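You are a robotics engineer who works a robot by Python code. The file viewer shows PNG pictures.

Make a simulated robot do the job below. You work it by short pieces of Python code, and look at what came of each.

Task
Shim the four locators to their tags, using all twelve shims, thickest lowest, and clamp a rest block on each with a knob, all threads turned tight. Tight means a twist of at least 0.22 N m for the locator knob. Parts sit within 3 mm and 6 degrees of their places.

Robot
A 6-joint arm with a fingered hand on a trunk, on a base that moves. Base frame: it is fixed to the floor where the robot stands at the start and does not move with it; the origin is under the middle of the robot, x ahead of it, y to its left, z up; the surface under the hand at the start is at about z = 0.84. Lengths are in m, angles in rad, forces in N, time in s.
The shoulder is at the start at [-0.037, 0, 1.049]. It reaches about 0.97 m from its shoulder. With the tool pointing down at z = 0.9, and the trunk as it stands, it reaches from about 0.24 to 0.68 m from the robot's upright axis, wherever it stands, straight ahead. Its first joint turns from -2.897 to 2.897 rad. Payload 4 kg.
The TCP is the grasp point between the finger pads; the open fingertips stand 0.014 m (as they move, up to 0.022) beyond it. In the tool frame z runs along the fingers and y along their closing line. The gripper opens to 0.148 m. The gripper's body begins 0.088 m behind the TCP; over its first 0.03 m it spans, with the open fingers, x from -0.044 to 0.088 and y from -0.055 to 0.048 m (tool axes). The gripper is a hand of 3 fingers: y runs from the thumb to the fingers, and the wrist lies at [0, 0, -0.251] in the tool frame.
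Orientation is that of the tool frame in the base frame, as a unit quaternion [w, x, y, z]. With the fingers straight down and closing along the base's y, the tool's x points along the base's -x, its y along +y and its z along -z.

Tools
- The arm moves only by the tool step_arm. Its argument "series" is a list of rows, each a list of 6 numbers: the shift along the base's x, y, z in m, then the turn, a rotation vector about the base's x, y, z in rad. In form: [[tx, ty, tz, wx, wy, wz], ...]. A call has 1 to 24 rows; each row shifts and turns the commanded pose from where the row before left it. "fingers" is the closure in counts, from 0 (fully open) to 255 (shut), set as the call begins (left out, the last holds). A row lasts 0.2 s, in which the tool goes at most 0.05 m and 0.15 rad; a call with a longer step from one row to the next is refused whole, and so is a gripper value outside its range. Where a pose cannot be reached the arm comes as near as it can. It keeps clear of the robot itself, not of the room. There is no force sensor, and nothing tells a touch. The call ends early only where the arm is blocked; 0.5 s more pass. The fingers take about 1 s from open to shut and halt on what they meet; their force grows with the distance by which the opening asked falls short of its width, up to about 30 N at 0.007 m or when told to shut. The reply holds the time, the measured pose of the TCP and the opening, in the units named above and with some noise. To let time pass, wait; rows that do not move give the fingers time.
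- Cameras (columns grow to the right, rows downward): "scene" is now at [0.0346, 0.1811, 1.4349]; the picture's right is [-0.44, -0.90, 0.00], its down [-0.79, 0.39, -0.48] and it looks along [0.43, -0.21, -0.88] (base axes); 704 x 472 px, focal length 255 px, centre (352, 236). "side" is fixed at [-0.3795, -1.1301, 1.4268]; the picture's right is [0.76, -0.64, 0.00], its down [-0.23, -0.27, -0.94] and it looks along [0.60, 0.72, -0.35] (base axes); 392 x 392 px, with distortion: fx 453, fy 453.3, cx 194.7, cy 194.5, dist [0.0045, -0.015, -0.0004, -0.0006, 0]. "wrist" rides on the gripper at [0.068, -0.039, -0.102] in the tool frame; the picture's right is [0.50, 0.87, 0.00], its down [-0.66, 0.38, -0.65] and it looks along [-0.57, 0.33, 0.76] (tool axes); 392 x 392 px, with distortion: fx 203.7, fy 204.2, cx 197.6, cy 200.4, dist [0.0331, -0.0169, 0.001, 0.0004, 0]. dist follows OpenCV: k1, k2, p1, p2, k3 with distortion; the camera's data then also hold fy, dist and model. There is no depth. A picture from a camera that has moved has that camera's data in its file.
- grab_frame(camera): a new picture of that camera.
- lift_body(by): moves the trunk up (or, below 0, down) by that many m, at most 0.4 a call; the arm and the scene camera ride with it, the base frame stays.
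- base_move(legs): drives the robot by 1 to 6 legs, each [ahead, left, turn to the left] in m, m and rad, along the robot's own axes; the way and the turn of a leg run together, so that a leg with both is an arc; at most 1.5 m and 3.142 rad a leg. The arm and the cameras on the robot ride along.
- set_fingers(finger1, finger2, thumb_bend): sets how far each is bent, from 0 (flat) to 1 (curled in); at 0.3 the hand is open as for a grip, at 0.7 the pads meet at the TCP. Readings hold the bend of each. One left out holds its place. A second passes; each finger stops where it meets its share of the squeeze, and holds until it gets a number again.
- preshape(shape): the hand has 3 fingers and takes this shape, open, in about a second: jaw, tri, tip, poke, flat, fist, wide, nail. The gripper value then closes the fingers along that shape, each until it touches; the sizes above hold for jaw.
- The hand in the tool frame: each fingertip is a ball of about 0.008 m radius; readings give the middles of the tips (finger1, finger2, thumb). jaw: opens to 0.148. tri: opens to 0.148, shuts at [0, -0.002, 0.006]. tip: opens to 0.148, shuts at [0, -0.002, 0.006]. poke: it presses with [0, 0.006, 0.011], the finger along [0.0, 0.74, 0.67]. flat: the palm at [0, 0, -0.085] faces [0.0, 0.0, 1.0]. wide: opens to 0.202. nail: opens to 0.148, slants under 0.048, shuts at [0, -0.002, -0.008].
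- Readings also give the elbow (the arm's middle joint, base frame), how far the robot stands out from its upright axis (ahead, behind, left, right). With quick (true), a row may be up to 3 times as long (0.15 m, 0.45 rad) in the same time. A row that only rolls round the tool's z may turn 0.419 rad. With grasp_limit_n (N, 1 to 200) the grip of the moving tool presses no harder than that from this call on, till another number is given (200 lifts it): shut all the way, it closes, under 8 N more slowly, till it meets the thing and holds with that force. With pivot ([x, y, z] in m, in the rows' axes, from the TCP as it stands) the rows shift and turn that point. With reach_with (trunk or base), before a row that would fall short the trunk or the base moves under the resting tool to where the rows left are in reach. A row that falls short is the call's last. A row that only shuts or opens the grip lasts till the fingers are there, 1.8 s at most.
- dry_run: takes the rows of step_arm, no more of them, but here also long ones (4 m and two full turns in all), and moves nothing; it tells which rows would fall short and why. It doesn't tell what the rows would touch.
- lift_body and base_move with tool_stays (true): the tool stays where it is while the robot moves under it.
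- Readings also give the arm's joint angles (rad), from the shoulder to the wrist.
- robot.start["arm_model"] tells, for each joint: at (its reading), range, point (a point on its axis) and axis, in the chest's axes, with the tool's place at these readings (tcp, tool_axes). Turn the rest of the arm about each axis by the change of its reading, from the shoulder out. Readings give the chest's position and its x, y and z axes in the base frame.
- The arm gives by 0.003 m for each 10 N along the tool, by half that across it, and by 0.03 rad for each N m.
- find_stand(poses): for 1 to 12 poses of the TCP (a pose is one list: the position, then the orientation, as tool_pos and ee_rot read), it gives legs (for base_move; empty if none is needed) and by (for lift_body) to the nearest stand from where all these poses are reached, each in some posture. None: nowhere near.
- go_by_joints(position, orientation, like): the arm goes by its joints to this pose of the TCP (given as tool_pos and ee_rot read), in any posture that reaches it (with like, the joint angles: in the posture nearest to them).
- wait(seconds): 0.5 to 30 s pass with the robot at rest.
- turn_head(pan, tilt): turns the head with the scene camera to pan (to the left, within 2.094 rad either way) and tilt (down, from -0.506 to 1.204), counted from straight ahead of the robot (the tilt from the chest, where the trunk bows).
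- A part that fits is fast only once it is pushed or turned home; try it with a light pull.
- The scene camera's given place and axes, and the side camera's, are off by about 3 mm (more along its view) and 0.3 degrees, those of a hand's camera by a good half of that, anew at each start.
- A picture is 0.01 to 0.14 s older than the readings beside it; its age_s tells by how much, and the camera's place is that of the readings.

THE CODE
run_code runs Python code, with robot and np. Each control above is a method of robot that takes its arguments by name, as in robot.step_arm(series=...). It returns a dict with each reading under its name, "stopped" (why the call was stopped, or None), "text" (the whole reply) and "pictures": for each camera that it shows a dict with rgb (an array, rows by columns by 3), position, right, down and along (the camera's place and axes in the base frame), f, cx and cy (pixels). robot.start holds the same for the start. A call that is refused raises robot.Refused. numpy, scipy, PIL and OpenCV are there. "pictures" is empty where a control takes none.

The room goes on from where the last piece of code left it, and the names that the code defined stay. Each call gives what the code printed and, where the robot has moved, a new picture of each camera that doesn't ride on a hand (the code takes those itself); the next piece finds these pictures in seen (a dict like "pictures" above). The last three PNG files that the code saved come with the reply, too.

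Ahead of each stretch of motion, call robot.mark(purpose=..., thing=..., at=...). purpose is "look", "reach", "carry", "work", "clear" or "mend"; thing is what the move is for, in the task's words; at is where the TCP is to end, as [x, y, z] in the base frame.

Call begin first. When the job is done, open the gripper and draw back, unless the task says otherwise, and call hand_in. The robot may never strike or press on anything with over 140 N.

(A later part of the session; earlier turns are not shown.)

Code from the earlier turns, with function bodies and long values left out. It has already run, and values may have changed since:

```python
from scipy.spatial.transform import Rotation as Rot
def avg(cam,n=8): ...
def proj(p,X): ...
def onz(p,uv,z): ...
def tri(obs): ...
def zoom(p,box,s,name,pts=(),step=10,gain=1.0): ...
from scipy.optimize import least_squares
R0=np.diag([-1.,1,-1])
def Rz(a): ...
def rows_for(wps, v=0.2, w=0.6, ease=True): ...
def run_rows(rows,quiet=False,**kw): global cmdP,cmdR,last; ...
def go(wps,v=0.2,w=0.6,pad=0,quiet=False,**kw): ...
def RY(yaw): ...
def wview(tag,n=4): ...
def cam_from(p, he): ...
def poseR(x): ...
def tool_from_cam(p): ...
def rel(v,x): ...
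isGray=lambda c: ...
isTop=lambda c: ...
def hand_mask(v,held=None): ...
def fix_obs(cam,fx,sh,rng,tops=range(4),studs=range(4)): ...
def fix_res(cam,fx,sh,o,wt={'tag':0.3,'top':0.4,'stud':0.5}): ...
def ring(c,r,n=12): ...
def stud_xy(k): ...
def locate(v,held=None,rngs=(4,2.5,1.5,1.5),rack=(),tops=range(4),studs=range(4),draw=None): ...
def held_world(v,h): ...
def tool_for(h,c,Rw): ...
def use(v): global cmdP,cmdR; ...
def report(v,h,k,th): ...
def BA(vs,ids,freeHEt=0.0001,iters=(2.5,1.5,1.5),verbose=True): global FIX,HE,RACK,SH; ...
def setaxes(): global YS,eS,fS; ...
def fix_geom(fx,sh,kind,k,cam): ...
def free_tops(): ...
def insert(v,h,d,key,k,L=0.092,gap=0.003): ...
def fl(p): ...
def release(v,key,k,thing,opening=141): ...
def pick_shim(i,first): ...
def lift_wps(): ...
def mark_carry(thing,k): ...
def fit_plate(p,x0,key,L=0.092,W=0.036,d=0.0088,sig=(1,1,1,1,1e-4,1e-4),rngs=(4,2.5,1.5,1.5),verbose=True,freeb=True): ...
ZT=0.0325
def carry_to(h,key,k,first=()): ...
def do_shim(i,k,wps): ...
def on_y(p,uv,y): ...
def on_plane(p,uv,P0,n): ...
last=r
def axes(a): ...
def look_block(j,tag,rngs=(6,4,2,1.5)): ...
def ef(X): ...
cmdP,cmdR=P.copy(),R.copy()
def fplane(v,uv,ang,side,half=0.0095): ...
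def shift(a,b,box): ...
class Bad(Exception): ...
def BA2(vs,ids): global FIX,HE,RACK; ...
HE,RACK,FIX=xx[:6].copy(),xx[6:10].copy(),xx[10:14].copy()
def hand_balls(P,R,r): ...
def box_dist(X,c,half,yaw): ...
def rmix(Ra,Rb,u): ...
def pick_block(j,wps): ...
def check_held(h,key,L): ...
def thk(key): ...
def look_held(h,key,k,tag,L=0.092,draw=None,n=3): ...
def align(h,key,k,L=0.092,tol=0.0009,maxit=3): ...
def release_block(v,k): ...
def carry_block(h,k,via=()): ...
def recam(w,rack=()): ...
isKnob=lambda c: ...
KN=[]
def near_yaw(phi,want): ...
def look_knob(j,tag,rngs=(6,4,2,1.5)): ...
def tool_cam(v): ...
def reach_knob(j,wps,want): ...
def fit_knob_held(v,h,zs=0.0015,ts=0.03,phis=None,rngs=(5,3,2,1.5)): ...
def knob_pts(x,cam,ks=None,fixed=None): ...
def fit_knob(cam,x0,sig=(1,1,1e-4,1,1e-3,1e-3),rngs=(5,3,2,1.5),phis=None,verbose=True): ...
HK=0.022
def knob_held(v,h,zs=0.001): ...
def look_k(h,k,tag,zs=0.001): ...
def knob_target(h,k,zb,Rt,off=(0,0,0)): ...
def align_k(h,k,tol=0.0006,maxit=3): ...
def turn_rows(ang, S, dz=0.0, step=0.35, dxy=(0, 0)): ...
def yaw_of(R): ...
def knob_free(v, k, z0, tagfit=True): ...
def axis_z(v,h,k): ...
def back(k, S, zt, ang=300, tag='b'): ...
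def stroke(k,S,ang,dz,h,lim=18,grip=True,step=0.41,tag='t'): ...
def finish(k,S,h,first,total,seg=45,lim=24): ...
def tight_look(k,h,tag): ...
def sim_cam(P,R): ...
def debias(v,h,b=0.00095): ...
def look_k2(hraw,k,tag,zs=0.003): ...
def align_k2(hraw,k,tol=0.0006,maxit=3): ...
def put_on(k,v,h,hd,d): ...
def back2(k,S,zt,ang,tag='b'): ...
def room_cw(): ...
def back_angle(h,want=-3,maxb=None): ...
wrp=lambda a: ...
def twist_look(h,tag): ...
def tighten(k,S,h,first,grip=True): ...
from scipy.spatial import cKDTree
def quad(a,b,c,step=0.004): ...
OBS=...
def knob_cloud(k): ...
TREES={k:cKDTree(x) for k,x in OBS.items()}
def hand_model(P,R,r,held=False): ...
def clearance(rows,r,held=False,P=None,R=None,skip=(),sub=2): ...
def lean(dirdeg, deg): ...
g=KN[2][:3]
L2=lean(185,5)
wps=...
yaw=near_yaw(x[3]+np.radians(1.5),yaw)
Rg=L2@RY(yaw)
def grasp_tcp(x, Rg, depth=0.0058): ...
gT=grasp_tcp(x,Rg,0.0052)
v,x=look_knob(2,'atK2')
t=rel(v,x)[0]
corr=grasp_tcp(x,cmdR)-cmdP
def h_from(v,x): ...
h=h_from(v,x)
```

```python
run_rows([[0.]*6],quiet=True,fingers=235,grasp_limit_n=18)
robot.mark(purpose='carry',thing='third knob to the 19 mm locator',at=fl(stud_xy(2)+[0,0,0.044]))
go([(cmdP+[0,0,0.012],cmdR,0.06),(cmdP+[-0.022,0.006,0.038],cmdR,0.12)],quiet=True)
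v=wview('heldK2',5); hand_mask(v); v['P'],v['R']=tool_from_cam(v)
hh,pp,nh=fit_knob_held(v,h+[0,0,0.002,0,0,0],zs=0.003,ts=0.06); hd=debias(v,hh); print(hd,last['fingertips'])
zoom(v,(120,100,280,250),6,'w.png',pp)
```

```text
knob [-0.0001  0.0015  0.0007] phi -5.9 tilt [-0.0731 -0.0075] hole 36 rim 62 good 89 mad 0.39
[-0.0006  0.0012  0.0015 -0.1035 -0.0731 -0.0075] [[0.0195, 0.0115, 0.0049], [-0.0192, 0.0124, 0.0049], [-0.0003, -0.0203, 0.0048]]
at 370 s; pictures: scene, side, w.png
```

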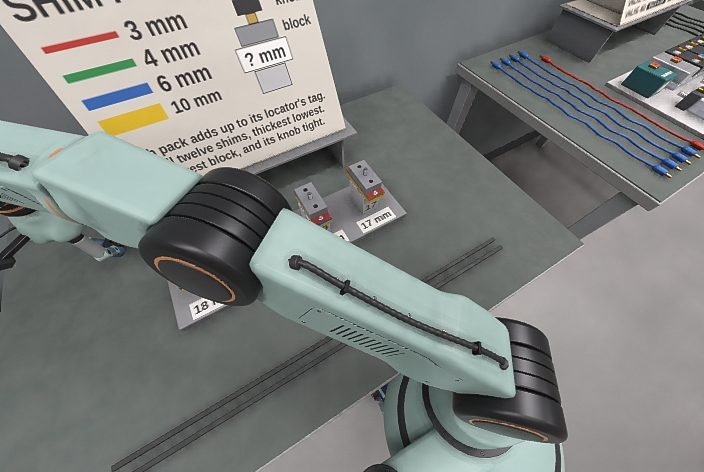

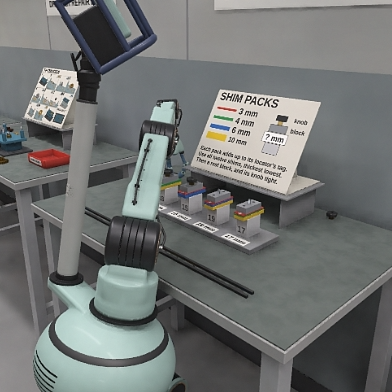

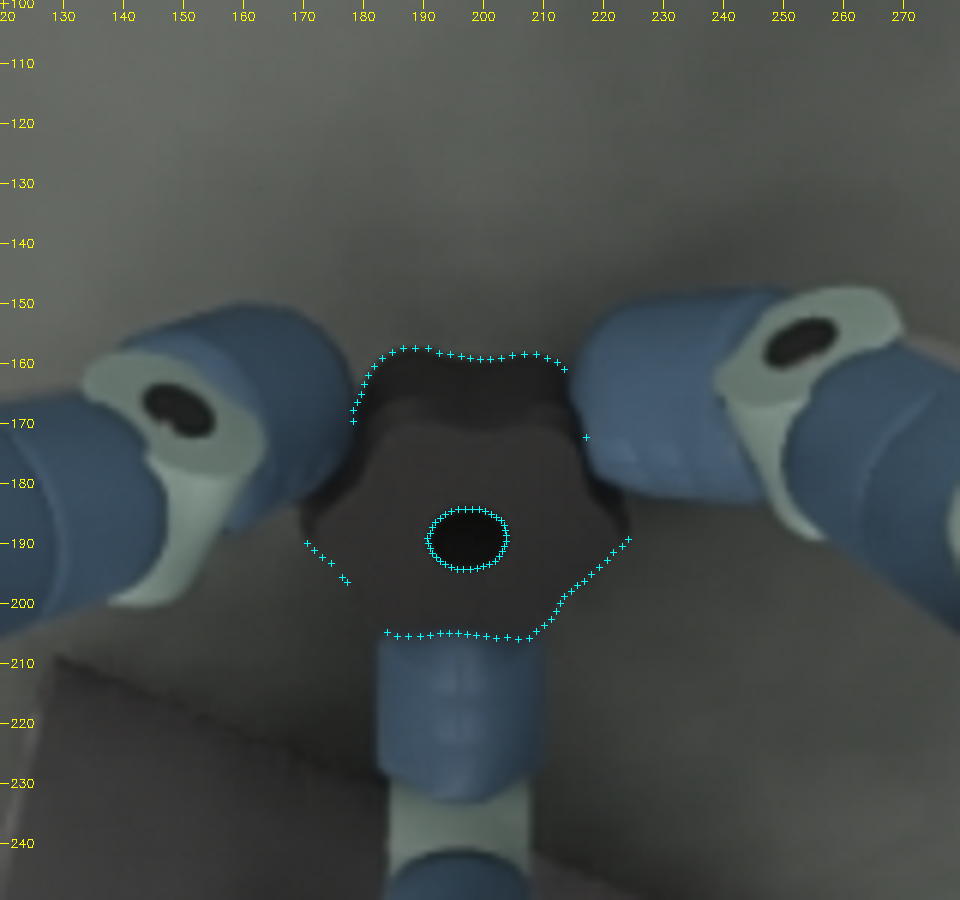

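```python
def level_R(h,psi):
    z=poseR(h)[:,2]; ax=np.cross(z,[0,0,1.]); s=np.linalg.norm(ax)
    Q=Rot.from_rotvec(ax/max(s,1e-9)*np.arcsin(s)).as_matrix()
    return Rz(psi)@Q@R0
h=hh
Rt=level_R(hd,1.62); T=knob_target(hd,2,ZT+0.006,Rt)
rows=rows_for([(np.array([0.575,0.19,0.955]),level_R(hd,-1.05)),(np.array([0.53,0.125,1.015]),level_R(hd,-0.5)),(np.array([0.505,0.0,1.022]),level_R(hd,0.4)),(np.array([0.511,-0.14,1.022]),level_R(hd,1.3)),(T+[0,0,0.014],Rt,0.14),(T,Rt,0.06)],v=0.2,w=0.73)
print(len(rows),robot.dry_run(series=rows)['text'][:100]); cl=clearance(rows,0.023,held=True); print(cl)
assert min(x[0] for x in cl.values())>0.01
run_rows(rows+[[0.]*6])
if last['stopped']: raise Bad('stopped')
v,h,hd,d,tilt=look_k2(h,2,'hovK2')
zoom(v,(0,0,392,330),3,'w.png',np.concatenate([o[3] for o in v['F']]+[v['pp']]),step=20)
```

```text
22 every row is in reach
fingertips at the last pose, as now bent (base frame): [[0.504, -0.203, 0.988]
{'shelf': (0.0277, 0, 'finger'), 'sign': (0.0443, 0, 'finger'), 'legs': (0.063, 0, 'finger'), 'wall': (0.2519, 0, 'finger'), 'loc': (0.018, 21, 'held'), 'knobs': (0.0213, 8, 'held'), 'bench': (0.05, 0)}
t 374.8 p [ 0.5157 -0.1847  0.9906] rv [0.0626 0.0604 1.6194] w 0.0313 stop None | err [ 0.6846 -2.4227 -2.6515] 
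   tips [[0.0195, 0.0115, 0.0049], [-0.0193, 0.0106, 0.0047], [-0.0003, -0.0203, 0.0048]] q [-0.339, -0.093, 0.0, 1.784, -0.049, 1.318, -2.845]
knob [0.0002 0.0013 0.0001] phi -6.1 tilt [-0.0504 -0.0046] hole 36 rim 67 good 88 mad 0.45
locate dn [-0.0676  0.3269 -0.785   0.1442  0.0137  0.1303] [('tag', 2, 33), ('tag', 3, 30)] mad 0.24
  hub vs stud mm: e 0.26 f -1.90; over block 18.5; tilt [-0.001   0.0246] q7 -2.845
at 375 s; pictures: scene, side, w.png
```

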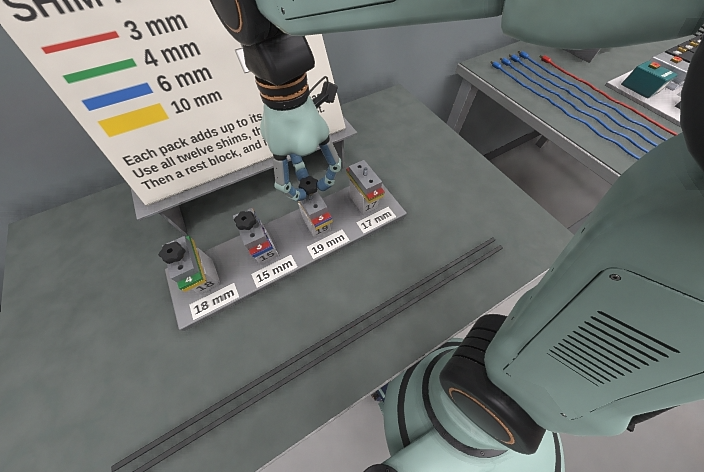

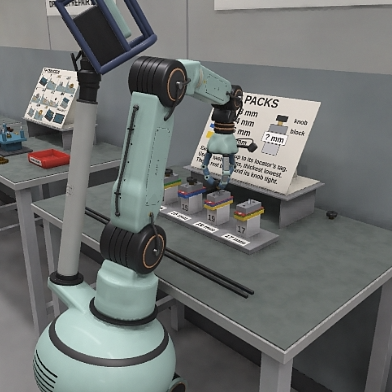

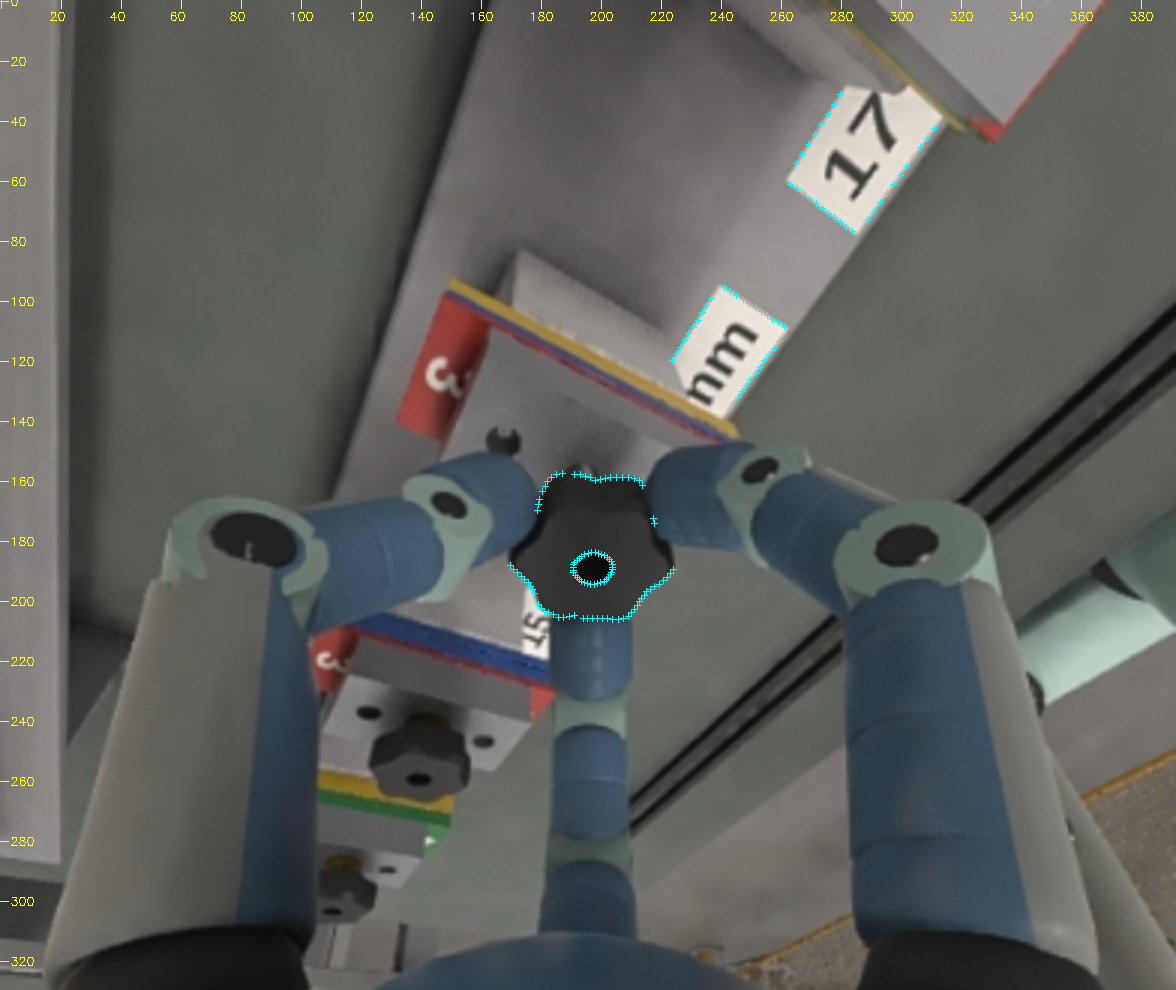

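```python
use(v)
hm=hd.copy(); hm[4:6]=(hd[4:6]+np.array([-0.0731,-0.0075]))/2
Rt=level_R(hm,1.61)
go([(knob_target(hm,2,ZT+0.0025,Rt,(d[0]*0.2,d[1]*0.2,0)),Rt,0.03)],pad=1,quiet=True)
v,h,hd,d,tilt=look_k2(h,2,'hovK2b')
if np.hypot(*d[:2])>0.0011: raise Bad('not aligned')
v,h,hd,d=put_on(2,v,h,hd,d)
print(last["joints allow a turn about the tool's z of"],hd)
```

```text
true-cmd [ 0.8635 -2.0805 -1.3541] [0.0007 0.0018 0.0001]
knob [0.0001 0.0013 0.0002] phi -6.2 tilt [-0.0482 -0.0002] hole 36 rim 68 good 90 mad 0.37
locate dn [ 1.0186  1.1834 -0.0219  0.086  -0.0253  0.1395] [('tag', 2, 33), ('tag', 3, 32)] mad 0.21
  hub vs stud mm: e -0.60 f 0.82; over block 17.5; tilt [-0.0096  0.0101] q7 -2.819
  true-cmd [-0.5728  1.4328  0.3675] [-0.0046 -0.0039  0.0022]
knob [0.     0.0012 0.0003] phi -6.1 tilt [-0.046  -0.0107] hole 36 rim 68 good 81 mad 0.42
locate dn [-0.1113 -0.8469 -1.2331  0.0068  0.0358  0.1209] [('tag', 2, 33), ('tag', 3, 32)] mad 0.21
  hub vs stud mm: e -0.14 f -0.32; over block 10.6; tilt [0.0022 0.0138] q7 -2.824
  P-cmd [ 0.0584 -0.7239  0.0458]
  true-cmd [ 0.0584 -0.7239  0.0458] [ 0.0012  0.0023 -0.0001]
knob [0.0002 0.0013 0.0004] phi -6.7 tilt [-0.0613 -0.0133] hole 36 rim 65 good 87 mad 0.33
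locate dn [-0.1259 -0.7922  0.1101  0.0095  0.0955  0.1305] [('tag', 2, 33), ('tag', 3, 32)] mad 0.15
  hub vs stud mm: e -0.07 f 0.35; over block 5.0; tilt [ 0.0047 -0.005 ] q7 -2.824
  P-cmd [-0.2749  0.4139  1.0957] axis z 45.39
[5.76, -0.175] [-0.0003  0.001   0.0012 -0.1172 -0.0613 -0.0133]
at 377 s; pictures: scene, side
```

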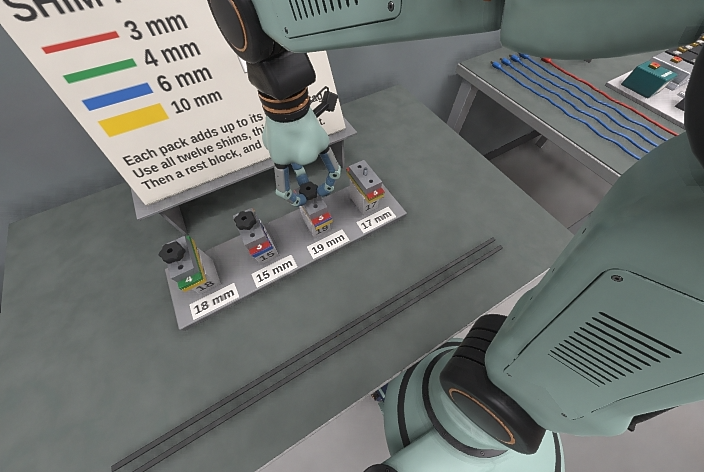

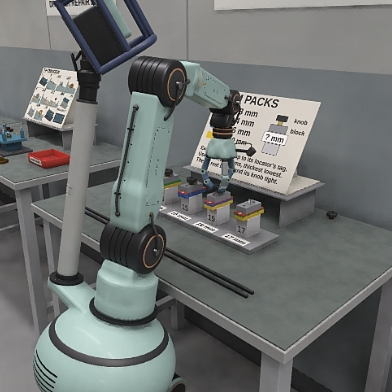

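```python
def run_roll(rows,**kw):
    try: return run_rows(rows,quiet=True,**kw)
    except robot.Refused as e:
        print('(needs quick)',str(e)[:80]); return run_rows(rows,quiet=True,quick=True,**kw)
def back3(k,S,zt,ang,tag='b'):
    # open, turn back by ang and set the hand upright and centred on the way
    n=int(np.ceil(np.radians(ang)/0.41)); y0=yaw_of(cmdR); tl=Rot.from_matrix(RY(y0).T@cmdR).as_rotvec()
    off0=Rz(-y0)@(cmdP-S); off1=np.array([0.0003,-0.001,0]); rows=[[0.]*6]; Pp,Rp=cmdP.copy(),cmdR.copy()
    for i in range(1,n+1):
        u=i/n; y=y0+np.radians(ang)*u; R=RY(y)@Rot.from_rotvec(tl*(1-u)).as_matrix()
        P=np.r_[S[:2]+(Rz(y)@(off0*(1-u)+off1*u))[:2],cmdP[2]+(zt-cmdP[2])*u]
        rows.append([float(z) for z in list(P-Pp)+list(Rot.from_matrix(R@Rp.T).as_rotvec())]); Pp,Rp=P,R
    run_roll(rows+[[0.]*6],fingers=174)
    if last['stopped']: raise Bad('stopped')
    v=wview(tag,3); h=knob_free(v,k,zt+0.001)
    locate(v,(h,0.036,HK),tops=[],studs=[])
    c,Rw=held_world(v,h); z,m=axis_z(v,h,k); v['h']=h
    print('  free knob vs stud',(c-stud_xy(k))*1000,'axis z %.2f miss %.2f'%(z*1000,m*1000),'P-cmd',(v['P']-cmdP)*1000,'q7',last['joint angles'][6])
    if np.linalg.norm(h[:2]-[0,0.001])>0.004: raise Bad('off centre')
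    return v,h,z
S2=cmdP+np.r_[(stud_xy(2)-v['P'])[:2],0]
robot.mark(purpose='work',thing='screw the knob down on the 19 mm locator',at=fl(cmdP+[0,0,-0.004]))
a=min(322,room_cw()); rows=turn_rows(-np.radians(a),S2,dz=-0.0013,step=0.38)
t=robot.dry_run(series=rows)['text']; assert 'every row' in t,t
run_roll(rows+[[0.]*6]); tot=a; z0=0.0454
if last['stopped']: raise Bad('stopped')
v,h,e=twist_look(h,'t2a')
zk=FIX[2]+z0-tot/360*0.00125
v,h,z=back3(2,S2,zk-0.0014,318); print('expected z %.2f'%((zk-FIX[2])*1000))
```

```text
knob [-0.      0.0011  0.0008] phi -7.1 tilt [-0.0616 -0.0137] hole 36 rim 65 good 84 mad 0.41
   lag -7.1 world phi 2.9 yaw-cmd -0.0060 q7 2.848
knob [-0.0002  0.0008  0.0013] phi -24.4 tilt [-0.0011  0.0003] hole 36 rim 71 good 95 mad 0.32
locate dn [-0.0279 -1.3168 -0.0388  0.0425  0.0097  0.3066] [('tag', 2, 33), ('tag', 3, 32)] mad 0.23
  free knob vs stud [ 0.1062  0.4333 43.6664] axis z 44.09 miss 0.30 P-cmd [-0.349   0.7572 -0.5572] q7 -2.733
expected z 44.28
at 384 s; pictures: scene, side
```

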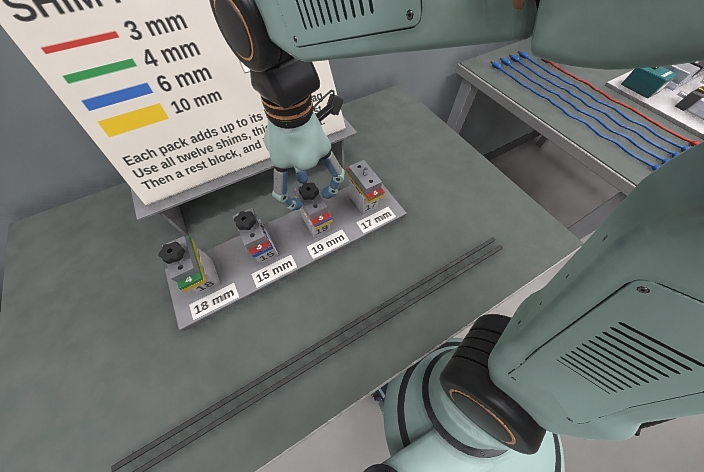

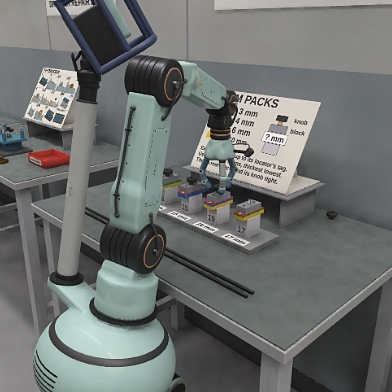

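```python
def mid_strokes(k,S,h,tot,z0):
    for i in range(3):
        a=min(322,room_cw()); v,h=stroke(k,S,a,-0.0015,h); tot+=a
        maxb=np.degrees(last['joint angles'][6]+2.85); left=3-i
        # share the phase correction out over the regrips that are left
        tb=(np.degrees(h[3])+10)%60; tb+=60*np.floor((maxb*left-tb)/60); b=tb/left
        zk=FIX[2]+z0-tot/360*0.00125
        v,h,z=back3(k,S,zk-0.001,b); print('back %.0f expected z %.2f'%(b,(zk-FIX[2])*1000),'tot %.0f'%tot)
        if abs(z-(zk-FIX[2]))>0.0012: raise Bad('height not as expected')
    return v,h,z,tot
v,h,z,tot=mid_strokes(2,S2,h,tot,z0); print(room_cw(),h)
```

```text
knob [-0.0006  0.0006  0.0017] phi -21.2 tilt [-0.0067  0.0031] hole 36 rim 62 good 85 mad 0.28
  after stroke: lag phi -21.2 yaw-cmd -0.0042 P-cmd [-0.8477  0.6186  0.3006] q7 2.883 w 0.0299 [0.62, 0.63, 0.62]
knob [0.0002 0.0007 0.0002] phi -37.4 tilt [-0.0008  0.0006] hole 36 rim 70 good 96 mad 0.36
locate dn [ 0.121   0.0333 -0.0463  0.0333 -0.0574  3.4534] [('tag', 2, 35), ('tag', 3, 31)] mad 0.27
  free knob vs stud [-0.2388  0.6426 42.8363] axis z 43.73 miss 0.02 P-cmd [-0.9082  0.6257  0.4695] q7 -2.641
back 316 expected z 43.17 tot 644
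knob [0.     0.0003 0.001 ] phi 20.9 tilt [0.003  0.0111] hole 36 rim 58 good 81 mad 0.33
  after stroke: lag phi 20.9 yaw-cmd -0.0043 P-cmd [ 0.0068 -0.002   0.1934] q7 2.882 w 0.0297 [0.63, 0.62, 0.62]
knob [0.0008 0.0006 0.    ] phi 5.3 tilt [-0.0001  0.0013] hole 36 rim 76 good 101 mad 0.43
locate dn [ 0.0431  0.1334 -0.109   0.1018 -0.0419  0.112 ] [('tag', 1, 16), ('tag', 2, 37), ('tag', 3, 31)] mad 0.27
  free knob vs stud [-0.0339  0.6765 41.7681] axis z 42.60 miss 0.21 P-cmd [-0.8385  0.0183  0.6699] q7 -2.628
back 315 expected z 42.07 tot 960
knob [0.0003 0.0001 0.0013] phi 7.7 tilt [0.0013 0.009 ] hole 36 rim 69 good 86 mad 0.46
  after stroke: lag phi 7.7 yaw-cmd 0.0034 P-cmd [-1.7784 -0.247   0.7555] q7 2.876 w 0.0315 [0.63, 0.63, 0.61]
knob [0.0005 0.0003 0.0001] phi -10.2 tilt [-0.0006  0.0003] hole 36 rim 74 good 98 mad 0.32
locate dn [-0.4037 -0.0746 -0.1072 -0.0115  0.0392  1.379 ] [('tag', 1, 10), ('tag', 2, 35), ('tag', 3, 31)] mad 0.26
  free knob vs stud [-0.0087  0.4283 40.8484] axis z 41.37 miss 0.16 P-cmd [-1.0755  0.1065  0.7877] q7 -2.663
back 318 expected z 40.97 tot 1276
317.5905058410153 [ 0.0005  0.0003  0.0001 -0.1782 -0.0006  0.0003]
at 411 s; pictures: scene, side
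```

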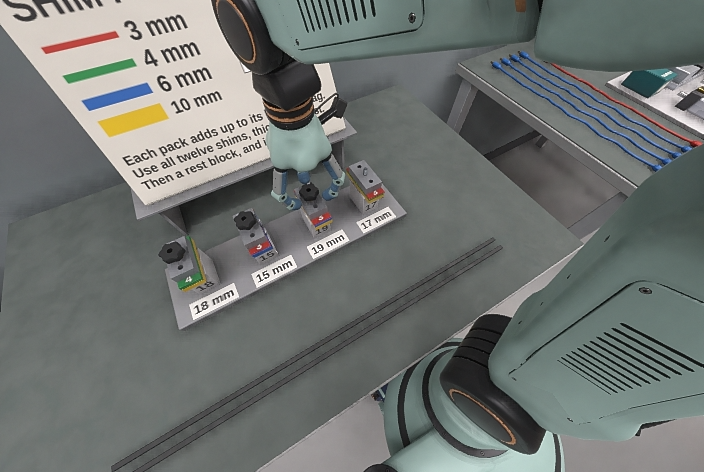

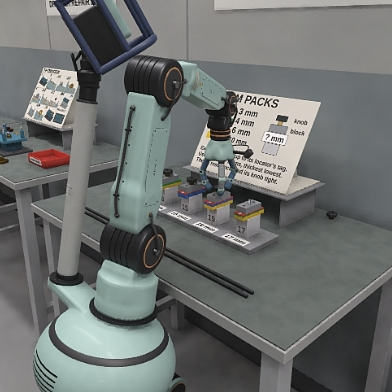

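```python
def tighten2(k,S,h,first,thr=0.016):
    ph0=h[3]; done=first
    run_rows([[0,0,-0.0007,0,0,0]]+turn_rows(-np.radians(first),S,dz=-first/360*0.00125,step=0.35)+[[0.]*6],quiet=True,fingers=255,grasp_limit_n=40)
    v,h,e=twist_look(h,'tw')
    while not last['stopped'] and room_cw()>4:
        lag=np.degrees(h[3]-ph0)%60; lag=lag-60 if lag>52 else lag
        if e>thr or lag>32: break
        a=min(40 if (e<0.002 and lag<5) else 26 if e<0.01 else 17,room_cw())
        run_rows(turn_rows(-np.radians(a),S,dz=-a/360*0.00125,step=0.18)+[[0.]*6],quiet=True); done+=a
        v,h,e=twist_look(h,'tw')
    print('turned',done); return v,h,e,done
v,h,e0,done=tighten2(2,S2,h,235)
zoom(v,(120,70,280,240),6,'w.png',v['pp'])
```

```text
knob [-0.0002  0.001   0.0016] phi -5.5 tilt [-0.0059 -0.    ] hole 36 rim 63 good 77 mad 0.35
   lag -5.5 world phi 24.1 yaw-cmd 0.0041 q7 1.443
knob [-0.0009  0.0005  0.002 ] phi -1.9 tilt [-0.0076  0.0073] hole 36 rim 66 good 82 mad 0.46
   lag -1.9 world phi 1.8 yaw-cmd 0.0069 q7 1.888
knob [0.0004 0.0001 0.0024] phi 8.5 tilt [0.0014 0.0084] hole 36 rim 59 good 76 mad 0.33
   lag 8.5 world phi 46.4 yaw-cmd 0.0110 q7 2.334
knob [-0.0003  0.0002  0.0026] phi 14.7 tilt [0.0006 0.0084] hole 36 rim 64 good 87 mad 0.36
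   lag 14.7 world phi 36.2 yaw-cmd 0.0209 q7 2.623
turned 304
at 418 s; pictures: scene, side, w.png
```

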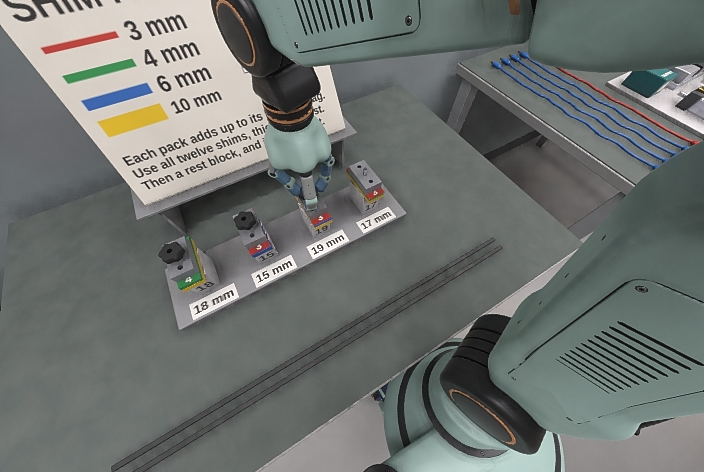

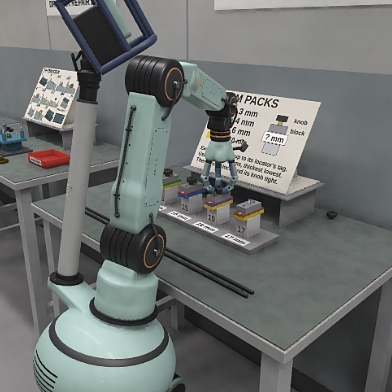

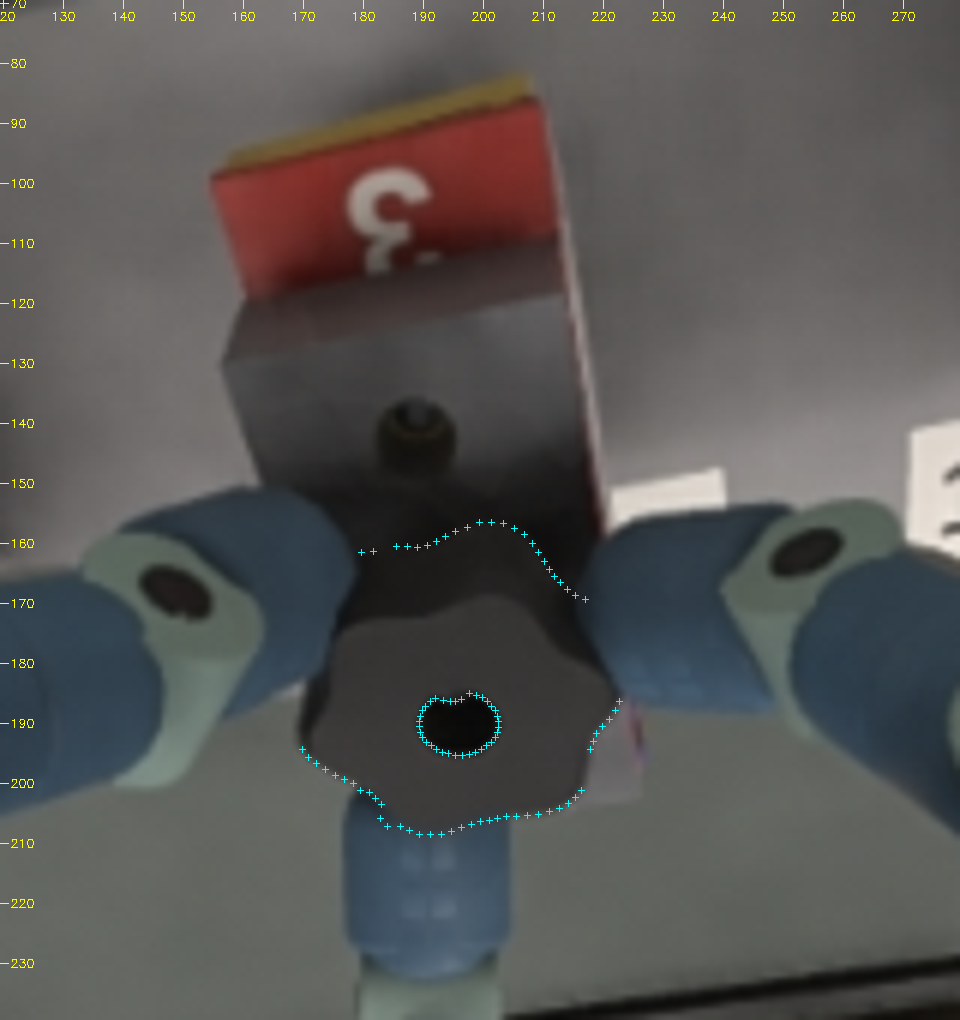

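```python
robot.mark(purpose='clear',thing='knob on the 19 mm locator',at=fl(cmdP))
run_rows([[0.]*6],quiet=True,fingers=166)
v,h,e=twist_look(h,'rel2'); print('spring back',e0-e,'-> N m',(e0-e)/0.03)
locate(v,(h,0.036,HK),tops=[],studs=[]); print('axis z',axis_z(v,h,2))
use(v)
OBS['knobs']=np.r_[knob_cloud(0),knob_cloud(1),knob_cloud(2),stud_xy(3)+np.c_[np.zeros((8,2)),np.linspace(0.018,0.033,8)]]; TREES['knobs']=cKDTree(OBS['knobs'])
x=KN[3]; yaw3=near_yaw(x[3],0.3); print(yaw3)
def lean2(ax,ay):
    return lean(np.degrees(np.arctan2(-ay,-ax)),np.hypot(ax,ay))
def far_wps(Rg,gT):
    y0=yaw_of(cmdR); y0=y0-2*np.pi if y0>1 else y0
    ys=lambda u:RY(y0+(yaw3-y0)*u)
    return [(cmdP+[0,0,0.03],cmdR,0.12),(np.array([0.522,-0.25,1.012]),ys(0.25)),(np.array([0.535,-0.33,1.012]),ys(0.5)),(np.array([0.565,-0.41,1.0]),ys(0.75)),(np.array([0.62,-0.46,0.97]),ys(1.0)),(np.array([0.73,-0.455,0.92]),Rg),(gT+[-0.035,-0.035,0.032],Rg,0.15)]
for ax,ay in ((4,8),(6,8),(8,8),(6,10),(8,10),(10,10),(8,12)):
    Rg=lean2(ax,ay)@RY(yaw3); gT=grasp_tcp(x,Rg)
    rows=rows_for(far_wps(Rg,gT)+[(gT+[-0.003,-0.003,0.024],Rg,0.25),(gT,Rg,0.2)],v=0.24,w=1.5)
    print(ax,ay,len(rows),robot.dry_run(series=rows)['text'].split('\n')[0][:170]); print('    ',clearance(rows,0.033))
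```

```text
knob [-0.0006  0.0005  0.002 ] phi 16.4 tilt [0.0009 0.0077] hole 36 rim 67 good 92 mad 0.39
   lag 16.4 world phi 36.7 yaw-cmd 0.0004 q7 2.641
spring back 0.020476145941241697 -> N m 0.6825381980413899
locate dn [ 1.1595  0.0029 -0.0319  0.0112 -0.0357  0.0131] [('tag', 3, 15)] mad 0.27
axis z (np.float64(0.04040110224371851), np.float64(0.0009855875753687613))
  true-cmd [-0.7878  1.2521  0.0153] [0.0022 0.0033 0.0005]
0.35577130325212863
4 8 23 every row is in reach
     {'shelf': (0.0062, 22, 'palm'), 'sign': (0.022, 22, 'forearm'), 'legs': (0.0388, 22, 'palm'), 'wall': (0.0207, 22, 'finger'), 'loc': (0.0181, 0, 'finger'), 'knobs': (0.0065, 0, 'finger'), 'bench': (0.004, 22)}
6 8 23 every row is in reach
     {'shelf': (0.0058, 22, 'palm'), 'sign': (0.022, 22, 'forearm'), 'legs': (0.0383, 22, 'palm'), 'wall': (0.0227, 22, 'finger'), 'loc': (0.0181, 0, 'finger'), 'knobs': (0.0065, 0, 'finger'), 'bench': (0.0044, 22)}
8 8 23 every row is in reach
     {'shelf': (0.0052, 22, 'palm'), 'sign': (0.0227, 22, 'forearm'), 'legs': (0.0379, 22, 'palm'), 'wall': (0.0248, 22, 'finger'), 'loc': (0.0181, 0, 'finger'), 'knobs': (0.0065, 0, 'finger'), 'bench': (0.0038, 22)}
6 10 23 every row is in reach
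     {'shelf': (0.009, 22, 'palm'), 'sign': (0.0297, 22, 'forearm'), 'legs': (0.0421, 22, 'palm'), 'wall': (0.023, 22, 'finger'), 'loc': (0.0181, 0, 'finger'), 'knobs': (0.0065, 0, 'finger'), 'bench': (0.0033, 22)}
8 10 23 every row is in reach
     {'shelf': (0.0085, 22, 'palm'), 'sign': (0.0302, 22, 'forearm'), 'legs': (0.0416, 22, 'palm'), 'wall': (0.0249, 22, 'finger'), 'loc': (0.0181, 0, 'finger'), 'knobs': (0.0065, 0, 'finger'), 'bench': (0.0038, 22)}
10 10 23 every row is in reach
     {'shelf': (0.0072, 22, 'finger'), 'sign': (0.0312, 22, 'forearm'), 'legs': (0.0412, 22, 'palm'), 'wall': (0.0269, 22, 'finger'), 'loc': (0.0181, 0, 'finger'), 'knobs': (0.0065, 0, 'finger'), 'bench': (0.0029, 22)}
8 12 23 every row is in reach
     {'shelf': (0.0104, 22, 'finger'), 'sign': (0.0377, 22, 'forearm'), 'legs': (0.0454, 22, 'palm'), 'wall': (0.0249, 22, 'finger'), 'loc': (0.0181, 0, 'finger'), 'knobs': (0.0065, 0, 'finger'), 'bench': (0.0027, 22)}
at 419 s; pictures: scene, side
```

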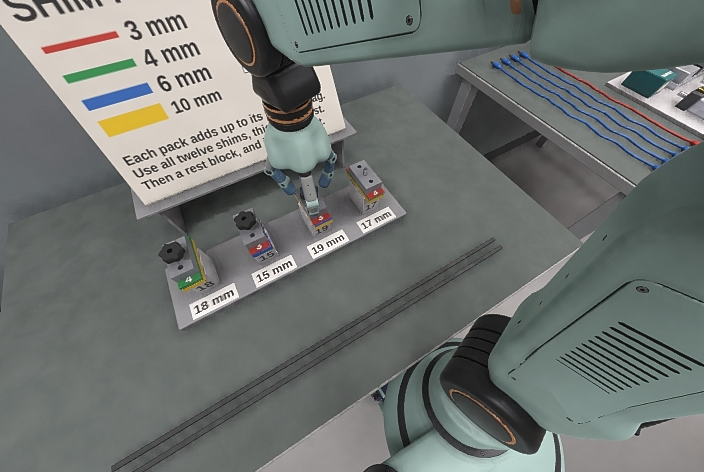

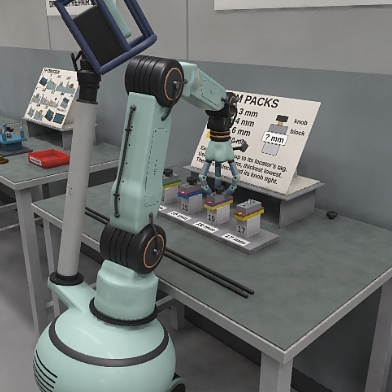

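```python
L3=lean2(6,9); Rg=L3@RY(yaw3); gT=grasp_tcp(x,Rg)
robot.mark(purpose='reach',thing='fourth knob',at=fl(gT))
wps=far_wps(Rg,gT)
r1=rows_for(wps[:5],v=0.2,w=1.45)
keepP,keepR=cmdP.copy(),cmdR.copy(); cmdP,cmdR=wps[4][0].copy(),wps[4][1].copy(); r2=rows_for(wps[5:],v=0.2,w=0.6); cmdP,cmdR=keepP,keepR
rows=r1+r2; print(len(r1),len(r2),clearance(rows,0.033)); t=robot.dry_run(series=rows[:24])['text']; assert 'every row' in t,t
try: run_rows(rows+[[0.]*6],fingers=166)
except robot.Refused as e:
    print('refused',e)
    if np.linalg.norm(cmdP-keepP)<1e-9: run_rows(rows_for(wps,v=0.2,w=0.73)+[[0.]*6],fingers=166)
if last['stopped']: raise Bad('stopped')
v=wview('preK3',4); hand_mask(v); v['P'],v['R']=tool_from_cam(v); cam=cam_from(v,HE); cam['mask']=v['mask']; v['cam']=cam
zoom(v,(0,0,392,392),3,'w.png',list(proj(cam,np.array([KN[3][:3],[0.85,-0.334,0.95],[0.83,-0.301,0.84],[0.894,-0.37,0.84],[0.894,-0.45,0.84]]))),step=20)
pd=avg('side',4); zoom(pd,(230,70,392,250),6,'c.png')
```

```text
16 7 {'shelf': (0.0243, 22, 'finger'), 'sign': (0.067, 22, 'forearm'), 'legs': (0.0588, 22, 'finger'), 'wall': (0.0578, 22, 'finger'), 'loc': (0.0181, 0, 'finger'), 'knobs': (0.0065, 0, 'finger'), 'bench': (0.0359, 22)}
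refused row 2 steps farther than a row can; nothing moved
t 427.6 p [ 0.8111 -0.4081  0.8944] rv [ 0.1329 -0.1269  0.3505] w 0.0522 stop None | err [ 0.1809 -0.9401  0.9835] 
   tips [[0.0285, 0.0172, 0.0054], [-0.0292, 0.0168, 0.0061], [0.0002, -0.0341, 0.0059]] q [0.237, 0.716, 0.0, 0.764, 0.227, 1.389, -2.189]
at 428 s; pictures: scene, side, w.png, c.png
```

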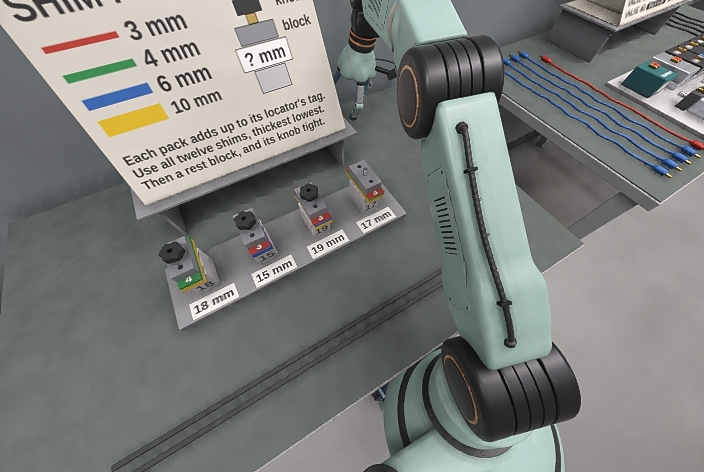

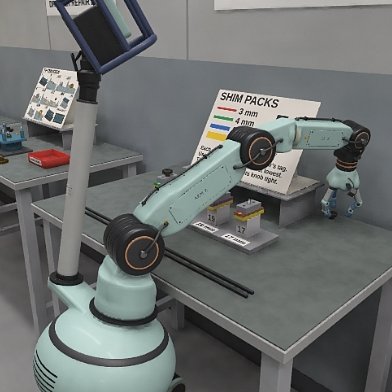

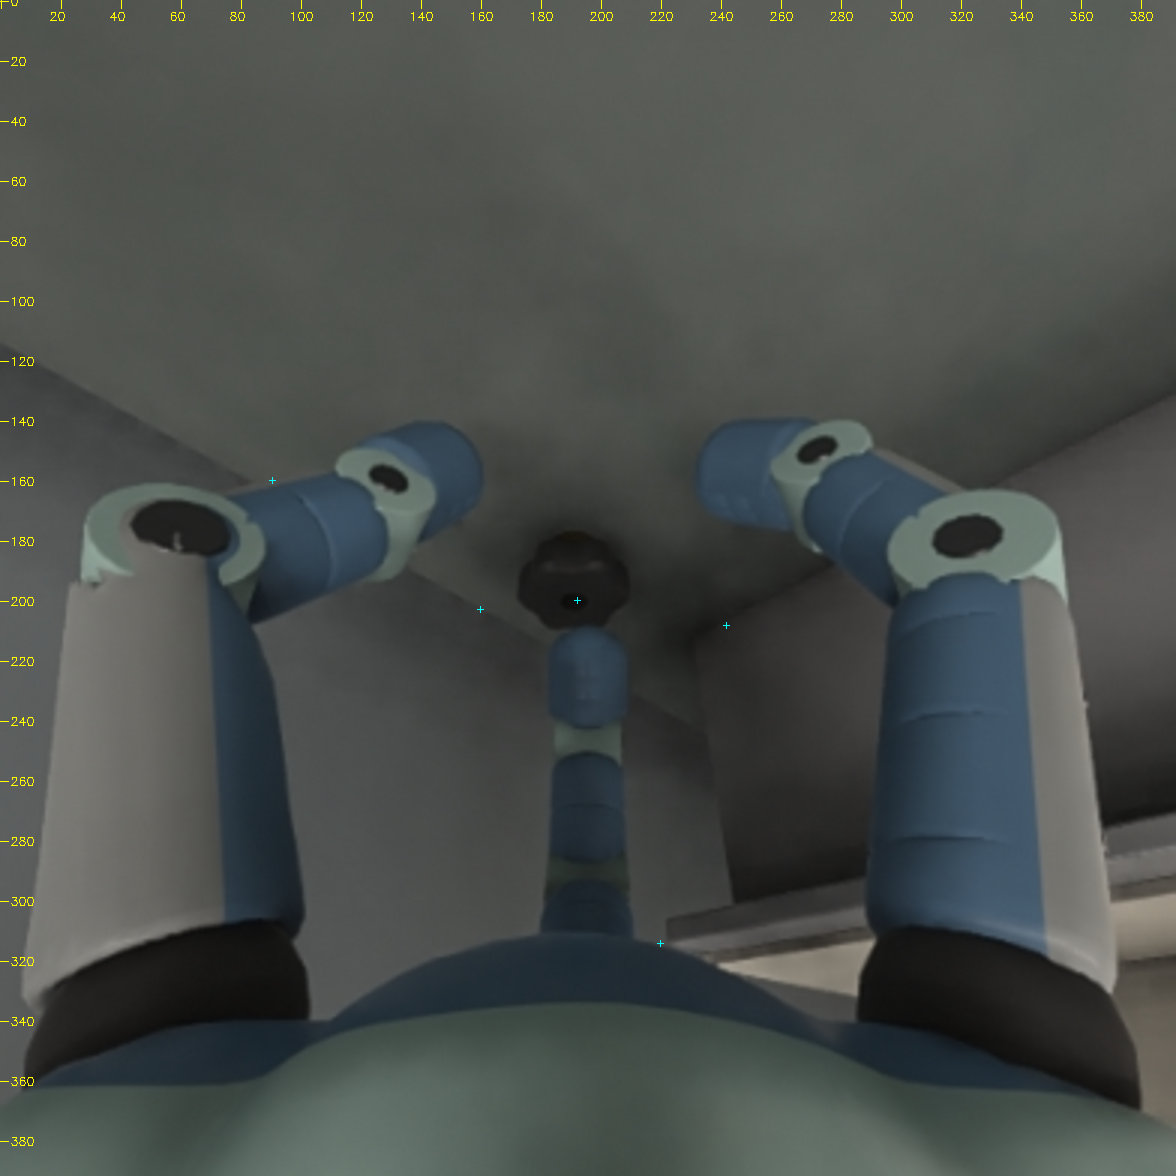

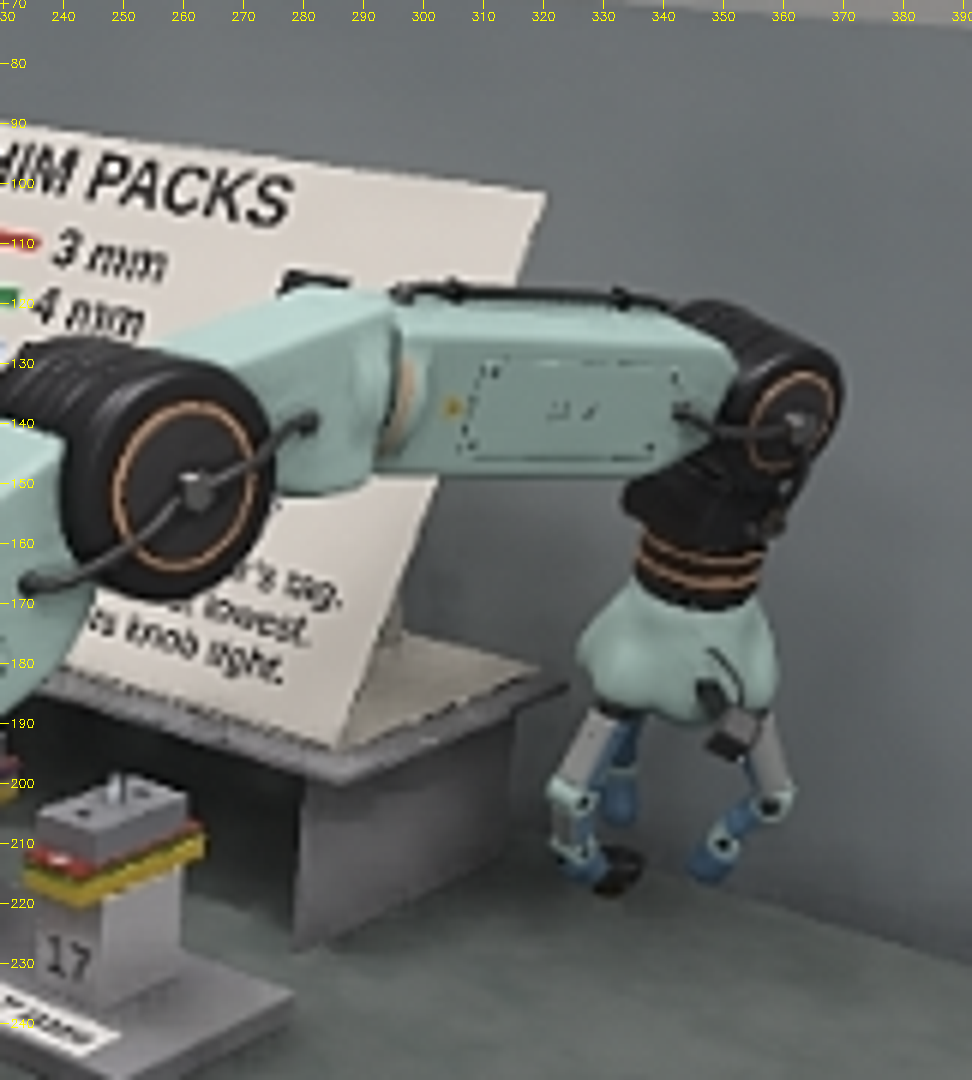

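```python
x,pp,nh=fit_knob(cam,KN[3],rngs=(5,3,2,1.5),phis=KN[3][3]+np.radians([0,-15,-30,15,30]))
zoom(v,(150,160,260,330),7,'w.png',pp,gain=1.6)
print('corner',tri([(cam,(222.5,312)),(pd,(324.3,183.2))]), 'on z .95',onz(cam,(222.5,312),0.95),'edge',onz(cam,(287,303),0.95),onz(cam,(385,282.5),0.95))
print('leg rear foot',onz(cam,(231,212),0.84),'leg',onz(cam,(391,131),0.84),'bench edge',onz(cam,(0,114),0.84),onz(cam,(180,212),0.84))
```

```text
knob [ 0.8473 -0.3708  0.8616] phi 21.7 tilt [-0.      0.0002] hole 31 rim 56 good 74 mad 0.38
corner (array([ 0.8471, -0.3325,  0.9463]), [array([ 0.96, -3.73]), array([ 0.31, -0.76])]) on z .95 [ 0.8444 -0.3384  0.95  ] edge [ 0.7981 -0.3323  0.95  ] [ 0.7454 -0.3407  0.95  ]
leg rear foot [ 0.8436 -0.3023  0.84  ] leg [ 0.69   -0.3124  0.84  ] bench edge [ 0.9026 -0.5113  0.84  ] [ 0.8893 -0.3424  0.84  ]
at 428 s; pictures: w.png
```

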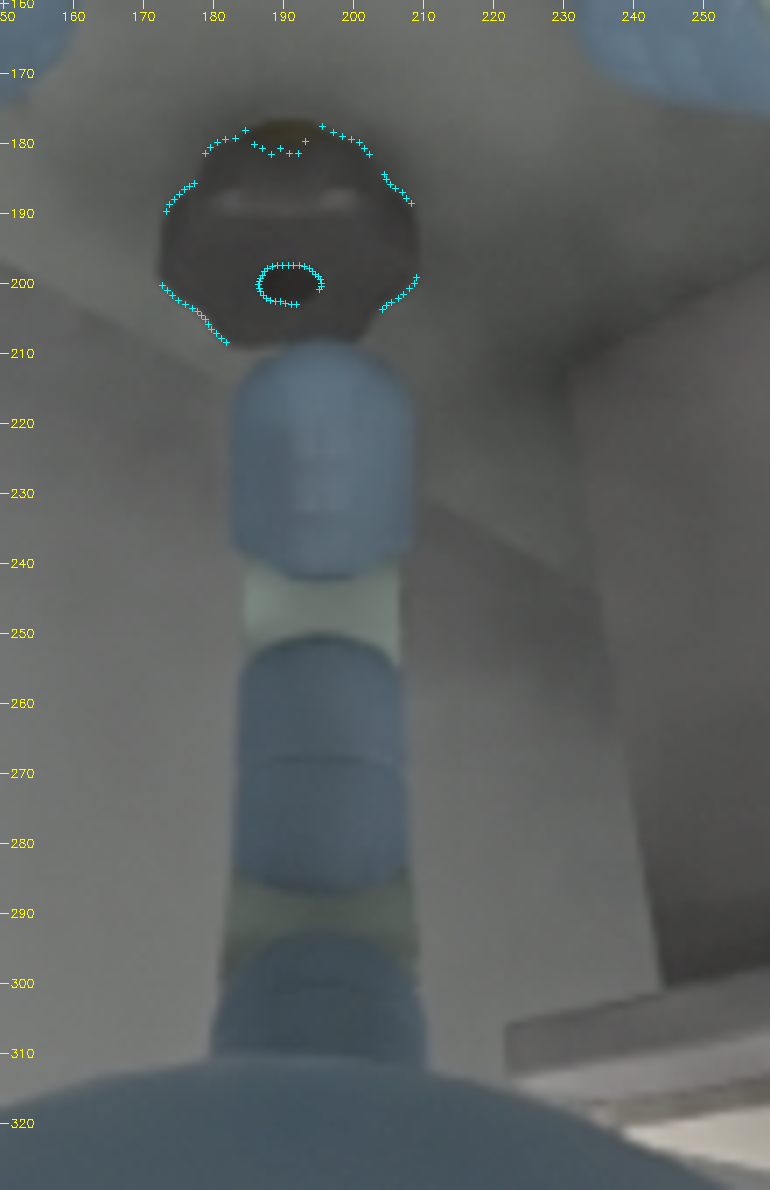

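```python
KN[3]=x; use(v); yaw3=near_yaw(x[3]+np.radians(1.5),yaw3); Rg=L3@RY(yaw3); gT=grasp_tcp(x,Rg,0.0055)
rows=rows_for([(gT+[-0.003,-0.004,0.023],Rg,0.09)])
print(clearance(rows+[[0.003,0.004,-0.023,0,0,0]],0.032))
run_rows(rows+[[0.]*6],fingers=170,quiet=True)
if last['stopped']: raise Bad('stopped')
v,x=look_knob(3,'hovK3'); KN[3]=x; print((v['P']-cmdP)*1000,last['joint angles'])
zoom(v,(0,0,392,392),3,'w.png',v['pp'],step=20,gain=1.3)
if np.linalg.norm(v['P']-cmdP)>0.004: raise Bad('arm not where asked')
use(v); gT=grasp_tcp(x,Rg,0.0055)
go([(gT+[-0.0005,-0.001,0.010],Rg,0.05),(gT,Rg,0.03)],pad=1,quiet=True)
v,x=look_knob(3,'atK3'); t=rel(v,x)[0]; print('in tool',t*1000,'want',(Rg.T@(x[:3]-grasp_tcp(x,Rg)))*1000); use(v)
corr=grasp_tcp(x,cmdR)-cmdP; print('corr',corr*1000); h=h_from(v,x); print(h)
zoom(v,(0,0,392,392),3,'w2.png',v['pp'],step=20,gain=1.3)
```

```text
true-cmd [ 0.1249 -0.6401  0.0951] [-0.0053  0.0022 -0.0043]
{'shelf': (0.0078, 3, 'palm'), 'sign': (0.0261, 3, 'forearm'), 'legs': (0.0407, 3, 'palm'), 'wall': (0.0242, 3, 'finger'), 'loc': (0.1296, 3, 'forearm'), 'knobs': (0.1394, 3, 'forearm'), 'bench': (0.0046, 3)}
knob [ 0.8467 -0.3715  0.8615] phi 20.8 tilt [-0.      0.0002] hole 36 rim 77 good 92 mad 0.57
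[-0.2408  0.0302 -1.5541] [0.18, 0.887, 0.0, 0.452, 0.215, 1.515, -2.155]
  true-cmd [-0.2408  0.0302 -1.5541] [-0.0008  0.0011  0.0006]
knob [ 0.8483 -0.3691  0.8616] phi 20.8 tilt [-0.0001  0.0002] hole 36 rim 59 good 65 mad 0.60
in tool [-1.7033  2.0631  2.8005] want [-0.9117  1.3946  0.1031]
  true-cmd [0.7916 1.025  2.2831] [0.0008 0.0009 0.0007]
corr [ 0.737   1.3301 -2.4562]
[ 0.0017  0.0021 -0.0028 -0.0428 -0.111   0.1532]
at 430 s; pictures: scene, side, w.png, w2.png
```

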